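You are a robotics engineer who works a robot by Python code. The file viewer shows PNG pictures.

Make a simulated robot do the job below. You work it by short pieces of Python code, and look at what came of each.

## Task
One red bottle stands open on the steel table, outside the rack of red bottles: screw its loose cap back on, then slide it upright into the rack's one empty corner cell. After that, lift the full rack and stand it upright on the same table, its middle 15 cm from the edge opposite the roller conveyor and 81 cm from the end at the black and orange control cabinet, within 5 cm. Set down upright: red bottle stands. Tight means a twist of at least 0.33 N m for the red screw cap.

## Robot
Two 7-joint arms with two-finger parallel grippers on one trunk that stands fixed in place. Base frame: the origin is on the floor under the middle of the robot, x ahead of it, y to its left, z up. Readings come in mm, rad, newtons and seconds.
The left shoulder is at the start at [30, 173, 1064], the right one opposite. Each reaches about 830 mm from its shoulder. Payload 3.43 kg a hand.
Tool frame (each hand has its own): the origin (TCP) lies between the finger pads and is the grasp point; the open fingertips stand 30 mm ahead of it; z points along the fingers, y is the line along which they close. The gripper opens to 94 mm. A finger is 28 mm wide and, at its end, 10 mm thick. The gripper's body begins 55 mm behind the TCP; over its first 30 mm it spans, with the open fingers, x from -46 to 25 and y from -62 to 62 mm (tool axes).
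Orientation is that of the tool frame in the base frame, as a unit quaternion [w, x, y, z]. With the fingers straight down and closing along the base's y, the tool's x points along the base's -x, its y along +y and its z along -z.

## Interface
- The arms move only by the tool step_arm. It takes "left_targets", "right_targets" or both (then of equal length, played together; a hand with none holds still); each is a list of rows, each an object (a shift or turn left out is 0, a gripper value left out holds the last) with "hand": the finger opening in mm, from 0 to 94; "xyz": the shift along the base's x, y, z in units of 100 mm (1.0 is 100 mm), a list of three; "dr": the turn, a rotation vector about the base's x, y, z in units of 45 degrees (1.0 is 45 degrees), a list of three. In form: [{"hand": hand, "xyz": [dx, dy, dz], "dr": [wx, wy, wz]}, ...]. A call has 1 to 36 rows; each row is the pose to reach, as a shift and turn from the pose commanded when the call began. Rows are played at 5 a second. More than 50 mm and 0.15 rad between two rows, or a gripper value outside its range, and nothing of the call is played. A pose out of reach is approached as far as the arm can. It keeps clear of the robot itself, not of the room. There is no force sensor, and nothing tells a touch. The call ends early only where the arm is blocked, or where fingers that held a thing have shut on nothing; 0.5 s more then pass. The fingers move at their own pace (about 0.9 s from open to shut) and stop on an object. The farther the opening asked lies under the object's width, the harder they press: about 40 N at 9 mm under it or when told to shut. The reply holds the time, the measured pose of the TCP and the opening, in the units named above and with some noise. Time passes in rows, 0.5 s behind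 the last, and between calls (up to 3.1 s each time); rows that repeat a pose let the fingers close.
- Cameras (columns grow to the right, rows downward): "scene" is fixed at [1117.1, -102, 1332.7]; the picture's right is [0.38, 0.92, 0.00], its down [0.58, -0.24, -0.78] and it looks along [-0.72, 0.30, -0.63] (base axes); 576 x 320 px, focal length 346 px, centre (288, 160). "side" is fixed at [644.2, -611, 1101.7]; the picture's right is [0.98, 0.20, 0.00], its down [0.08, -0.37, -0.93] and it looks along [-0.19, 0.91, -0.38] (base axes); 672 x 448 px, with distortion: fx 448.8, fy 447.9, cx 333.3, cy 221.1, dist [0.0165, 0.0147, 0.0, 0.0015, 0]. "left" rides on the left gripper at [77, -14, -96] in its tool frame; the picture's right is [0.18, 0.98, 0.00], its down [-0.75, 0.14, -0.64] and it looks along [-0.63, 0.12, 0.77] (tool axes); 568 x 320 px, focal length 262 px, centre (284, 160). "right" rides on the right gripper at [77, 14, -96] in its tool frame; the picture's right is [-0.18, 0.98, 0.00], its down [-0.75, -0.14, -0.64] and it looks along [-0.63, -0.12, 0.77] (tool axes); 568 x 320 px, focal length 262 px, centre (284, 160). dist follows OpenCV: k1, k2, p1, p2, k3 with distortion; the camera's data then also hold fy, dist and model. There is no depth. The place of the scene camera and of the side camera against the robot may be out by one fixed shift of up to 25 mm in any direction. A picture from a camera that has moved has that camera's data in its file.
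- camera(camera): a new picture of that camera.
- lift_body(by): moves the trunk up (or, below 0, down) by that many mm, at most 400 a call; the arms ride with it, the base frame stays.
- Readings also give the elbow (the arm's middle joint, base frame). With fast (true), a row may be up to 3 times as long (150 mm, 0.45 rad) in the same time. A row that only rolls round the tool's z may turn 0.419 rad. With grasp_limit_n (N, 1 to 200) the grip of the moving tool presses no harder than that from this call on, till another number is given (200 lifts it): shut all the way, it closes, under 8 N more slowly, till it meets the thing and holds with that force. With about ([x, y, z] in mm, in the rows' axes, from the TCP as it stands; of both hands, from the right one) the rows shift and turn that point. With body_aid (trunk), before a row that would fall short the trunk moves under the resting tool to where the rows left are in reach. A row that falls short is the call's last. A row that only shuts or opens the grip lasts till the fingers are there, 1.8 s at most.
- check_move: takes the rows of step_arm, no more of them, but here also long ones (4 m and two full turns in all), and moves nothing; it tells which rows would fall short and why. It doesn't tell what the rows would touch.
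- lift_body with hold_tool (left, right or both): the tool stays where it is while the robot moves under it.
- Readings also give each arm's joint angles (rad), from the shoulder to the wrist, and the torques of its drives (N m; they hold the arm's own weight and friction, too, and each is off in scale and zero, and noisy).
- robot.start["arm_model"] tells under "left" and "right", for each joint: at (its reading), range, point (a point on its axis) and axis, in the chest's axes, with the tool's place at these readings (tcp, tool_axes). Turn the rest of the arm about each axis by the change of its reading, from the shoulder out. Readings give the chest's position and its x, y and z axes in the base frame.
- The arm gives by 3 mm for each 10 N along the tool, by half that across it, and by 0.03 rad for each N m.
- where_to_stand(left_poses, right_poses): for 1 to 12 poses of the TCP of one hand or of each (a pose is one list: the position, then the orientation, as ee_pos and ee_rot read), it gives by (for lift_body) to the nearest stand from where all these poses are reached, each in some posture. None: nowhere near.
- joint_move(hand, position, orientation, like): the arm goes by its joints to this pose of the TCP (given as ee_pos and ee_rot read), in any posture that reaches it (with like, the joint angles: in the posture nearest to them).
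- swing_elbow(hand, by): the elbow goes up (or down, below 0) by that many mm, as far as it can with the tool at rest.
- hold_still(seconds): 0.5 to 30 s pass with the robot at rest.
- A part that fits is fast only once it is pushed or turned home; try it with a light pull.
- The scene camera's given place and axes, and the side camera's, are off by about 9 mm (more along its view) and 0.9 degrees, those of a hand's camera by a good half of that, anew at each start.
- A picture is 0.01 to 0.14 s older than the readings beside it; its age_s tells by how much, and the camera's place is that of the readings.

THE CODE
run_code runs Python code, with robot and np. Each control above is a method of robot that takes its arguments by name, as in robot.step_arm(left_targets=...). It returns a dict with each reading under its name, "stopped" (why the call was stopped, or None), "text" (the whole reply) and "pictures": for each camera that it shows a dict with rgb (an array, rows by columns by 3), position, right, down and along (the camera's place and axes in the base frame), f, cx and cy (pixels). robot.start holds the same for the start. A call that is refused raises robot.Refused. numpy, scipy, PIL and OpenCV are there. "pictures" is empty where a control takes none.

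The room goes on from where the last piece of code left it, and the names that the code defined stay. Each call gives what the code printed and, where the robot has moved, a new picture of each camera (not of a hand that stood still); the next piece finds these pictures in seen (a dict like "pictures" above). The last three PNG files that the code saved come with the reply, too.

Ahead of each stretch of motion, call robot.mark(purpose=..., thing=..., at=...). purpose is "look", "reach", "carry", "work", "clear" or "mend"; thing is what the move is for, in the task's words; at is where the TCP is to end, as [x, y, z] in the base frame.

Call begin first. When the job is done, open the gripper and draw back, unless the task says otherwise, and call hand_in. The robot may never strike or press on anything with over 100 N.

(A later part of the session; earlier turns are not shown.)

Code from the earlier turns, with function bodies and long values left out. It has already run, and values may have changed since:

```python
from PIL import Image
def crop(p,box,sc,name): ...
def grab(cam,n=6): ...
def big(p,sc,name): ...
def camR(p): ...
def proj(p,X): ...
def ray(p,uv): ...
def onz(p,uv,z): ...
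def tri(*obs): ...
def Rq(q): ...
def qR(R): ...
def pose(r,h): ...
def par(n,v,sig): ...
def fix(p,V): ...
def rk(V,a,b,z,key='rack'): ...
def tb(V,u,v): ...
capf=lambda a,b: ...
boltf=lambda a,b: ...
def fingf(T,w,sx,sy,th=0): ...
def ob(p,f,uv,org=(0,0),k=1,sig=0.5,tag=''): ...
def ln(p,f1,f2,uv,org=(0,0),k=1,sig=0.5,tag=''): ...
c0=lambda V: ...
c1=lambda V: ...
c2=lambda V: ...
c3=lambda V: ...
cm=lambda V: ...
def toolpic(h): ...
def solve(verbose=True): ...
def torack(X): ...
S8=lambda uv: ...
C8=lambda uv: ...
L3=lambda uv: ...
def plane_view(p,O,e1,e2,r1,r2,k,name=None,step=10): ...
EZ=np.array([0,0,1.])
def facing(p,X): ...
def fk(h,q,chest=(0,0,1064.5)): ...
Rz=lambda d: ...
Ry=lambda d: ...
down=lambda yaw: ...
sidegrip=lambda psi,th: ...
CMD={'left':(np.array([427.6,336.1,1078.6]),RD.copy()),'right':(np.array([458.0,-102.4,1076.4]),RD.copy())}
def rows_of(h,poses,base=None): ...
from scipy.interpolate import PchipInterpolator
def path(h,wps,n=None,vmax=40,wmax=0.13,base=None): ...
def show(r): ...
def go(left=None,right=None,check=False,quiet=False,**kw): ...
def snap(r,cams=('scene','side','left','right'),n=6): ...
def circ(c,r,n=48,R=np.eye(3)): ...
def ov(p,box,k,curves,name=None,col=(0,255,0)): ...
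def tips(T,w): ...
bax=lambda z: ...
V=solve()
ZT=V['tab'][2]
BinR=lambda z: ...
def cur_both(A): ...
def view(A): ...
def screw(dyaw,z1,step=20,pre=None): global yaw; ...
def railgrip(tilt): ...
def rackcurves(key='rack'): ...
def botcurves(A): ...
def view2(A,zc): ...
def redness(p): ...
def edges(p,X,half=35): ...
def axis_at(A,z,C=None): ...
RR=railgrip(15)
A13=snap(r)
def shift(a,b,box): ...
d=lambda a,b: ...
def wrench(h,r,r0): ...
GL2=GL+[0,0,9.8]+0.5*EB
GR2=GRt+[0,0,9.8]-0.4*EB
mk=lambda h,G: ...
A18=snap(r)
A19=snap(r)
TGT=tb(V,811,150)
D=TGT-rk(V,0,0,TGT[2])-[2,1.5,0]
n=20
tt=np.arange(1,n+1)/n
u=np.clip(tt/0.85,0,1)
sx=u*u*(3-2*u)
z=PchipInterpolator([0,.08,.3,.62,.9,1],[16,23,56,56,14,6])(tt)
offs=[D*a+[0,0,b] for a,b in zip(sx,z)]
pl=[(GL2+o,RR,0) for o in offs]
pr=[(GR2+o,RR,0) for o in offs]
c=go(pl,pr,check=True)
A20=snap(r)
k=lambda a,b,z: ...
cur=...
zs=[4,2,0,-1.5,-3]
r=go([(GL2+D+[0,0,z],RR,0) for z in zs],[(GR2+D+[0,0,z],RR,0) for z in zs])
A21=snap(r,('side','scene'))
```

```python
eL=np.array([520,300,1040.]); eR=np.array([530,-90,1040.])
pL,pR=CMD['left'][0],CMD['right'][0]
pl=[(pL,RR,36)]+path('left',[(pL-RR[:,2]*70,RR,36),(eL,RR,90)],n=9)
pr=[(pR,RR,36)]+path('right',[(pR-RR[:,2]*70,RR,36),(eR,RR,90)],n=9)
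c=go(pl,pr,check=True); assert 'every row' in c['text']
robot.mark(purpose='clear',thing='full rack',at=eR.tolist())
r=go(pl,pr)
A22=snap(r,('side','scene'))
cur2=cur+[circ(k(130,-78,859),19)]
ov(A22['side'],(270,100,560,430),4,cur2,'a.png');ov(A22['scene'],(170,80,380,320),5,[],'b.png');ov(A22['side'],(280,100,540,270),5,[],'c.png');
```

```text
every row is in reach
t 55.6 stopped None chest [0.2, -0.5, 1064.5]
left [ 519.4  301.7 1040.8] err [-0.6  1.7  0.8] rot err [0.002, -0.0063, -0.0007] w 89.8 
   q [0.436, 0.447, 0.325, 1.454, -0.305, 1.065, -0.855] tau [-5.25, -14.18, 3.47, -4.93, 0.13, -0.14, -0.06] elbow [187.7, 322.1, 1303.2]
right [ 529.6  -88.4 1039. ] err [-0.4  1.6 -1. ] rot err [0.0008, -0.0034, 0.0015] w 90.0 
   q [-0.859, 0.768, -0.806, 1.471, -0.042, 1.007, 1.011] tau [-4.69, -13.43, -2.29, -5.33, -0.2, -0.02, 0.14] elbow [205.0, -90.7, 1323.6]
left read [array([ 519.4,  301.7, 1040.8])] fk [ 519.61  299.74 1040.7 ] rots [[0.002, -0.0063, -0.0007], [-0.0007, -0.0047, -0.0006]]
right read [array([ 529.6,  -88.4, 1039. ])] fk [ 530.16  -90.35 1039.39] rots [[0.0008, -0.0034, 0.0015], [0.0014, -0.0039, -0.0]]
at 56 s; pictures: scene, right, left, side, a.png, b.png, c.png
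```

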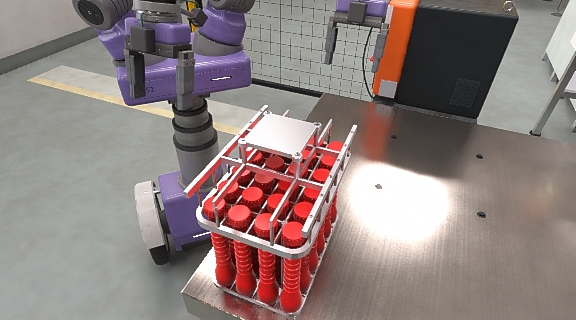

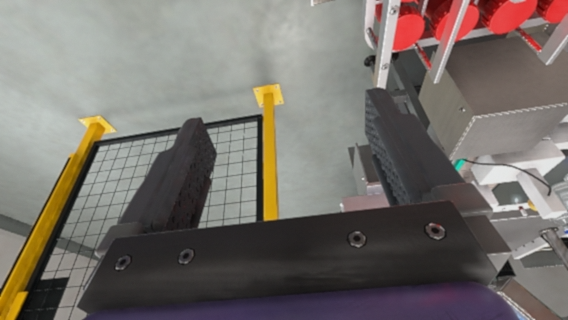

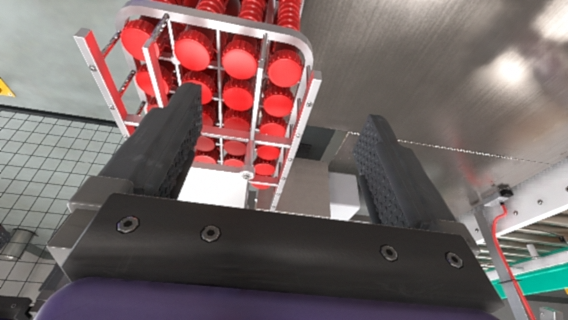

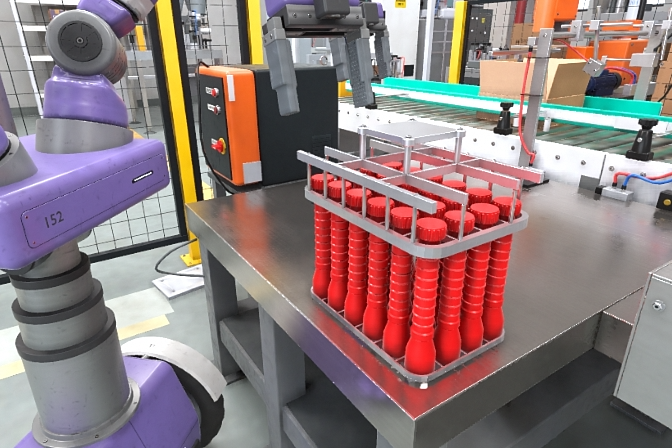

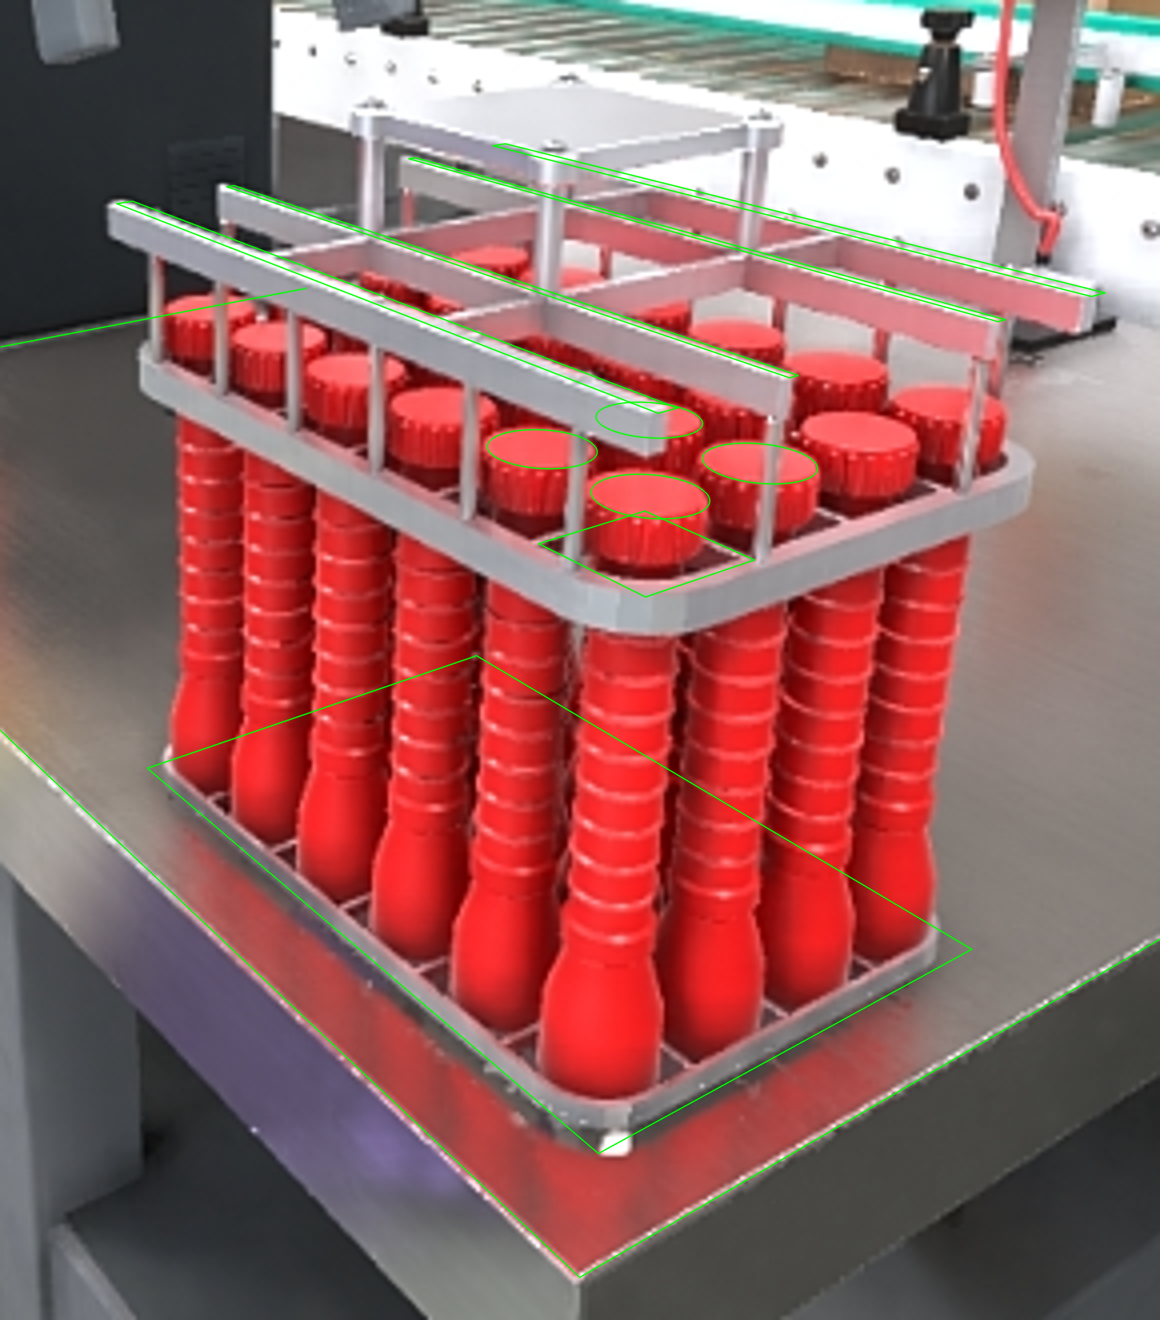

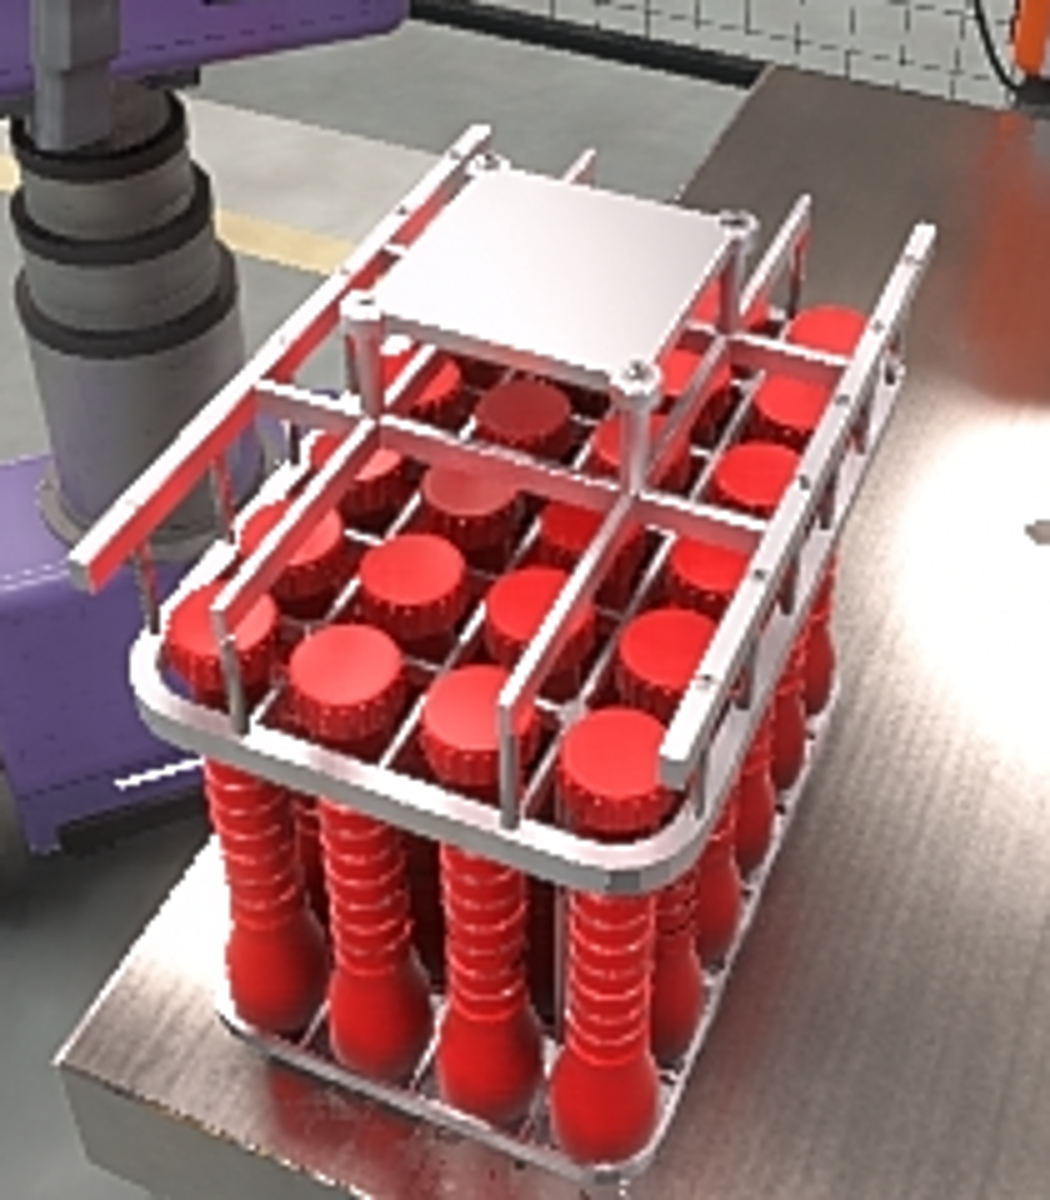

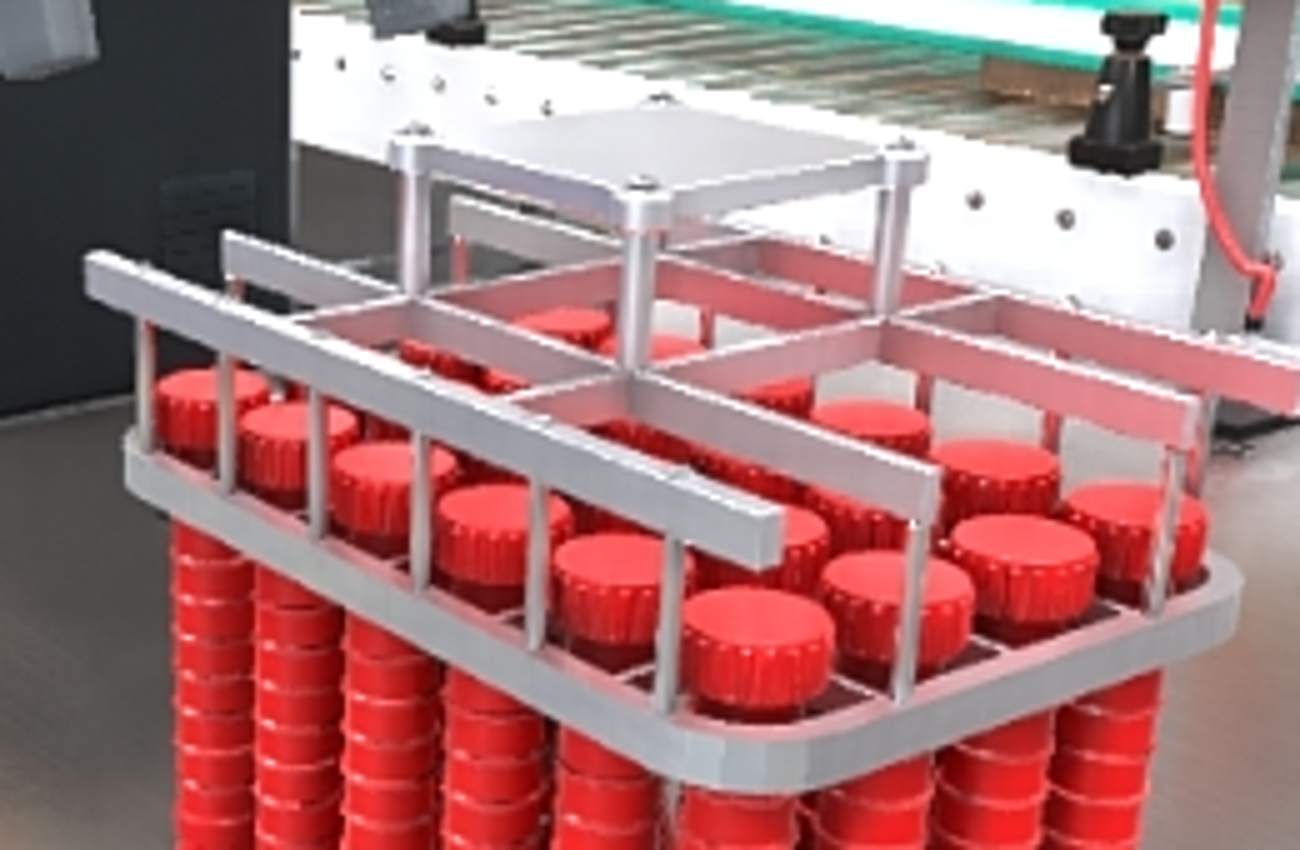

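```python
Fs,Fc=fix(A22['side'],V),fix(A22['scene'],V)
Sx=lambda uv:(Fs,np.array([280,100])+np.array(uv)/5); Cx=lambda uv:(Fc,np.array([170,80])+np.array(uv)/5)
bs=np.array([tri(Sx(a),Cx(b))[0] for a,b in(((643,183),(364,302)),((415,130),(487,160)),((660,99),(736,221)),((903,146),(637,372)))])
print(bs); M=bs.mean(0)
far,e=tri((Fs,(372/2,407/2)),Cx((772,63))); near,e2=tri((Fs,(415,419)),Cx((54,1060)))
uu=(near-far)*[1,1,0]; print(far,near,np.linalg.norm(uu)); uu/=np.linalg.norm(uu)
print('from cabinet end',(M-far)@uu,'from front edge',(M-far)@np.cross(EZ,uu))
print('cap top',tri(Sx((756,617)),Cx((222,620)))[0],'neighbour',tri(Sx((897,576)),Cx((345,665)))[0])
```

```text
[[623.4   24.47 957.05]
 [549.06  98.03 957.13]
 [622.91 172.55 955.95]
 [697.45  98.22 956.76]]
[-48.47 565.14 619.44] [ 657.52 -147.89  620.75] 1003.4103703886994
from cabinet end 804.3112734821185 from front edge 148.84649734261572
cap top [661.34 -47.15 858.34] neighbour [699.38 -11.98 858.96]
at 56 s; pictures: none, as the robot has not moved
```

Request:
hand_in()

```text
Handed in.
```

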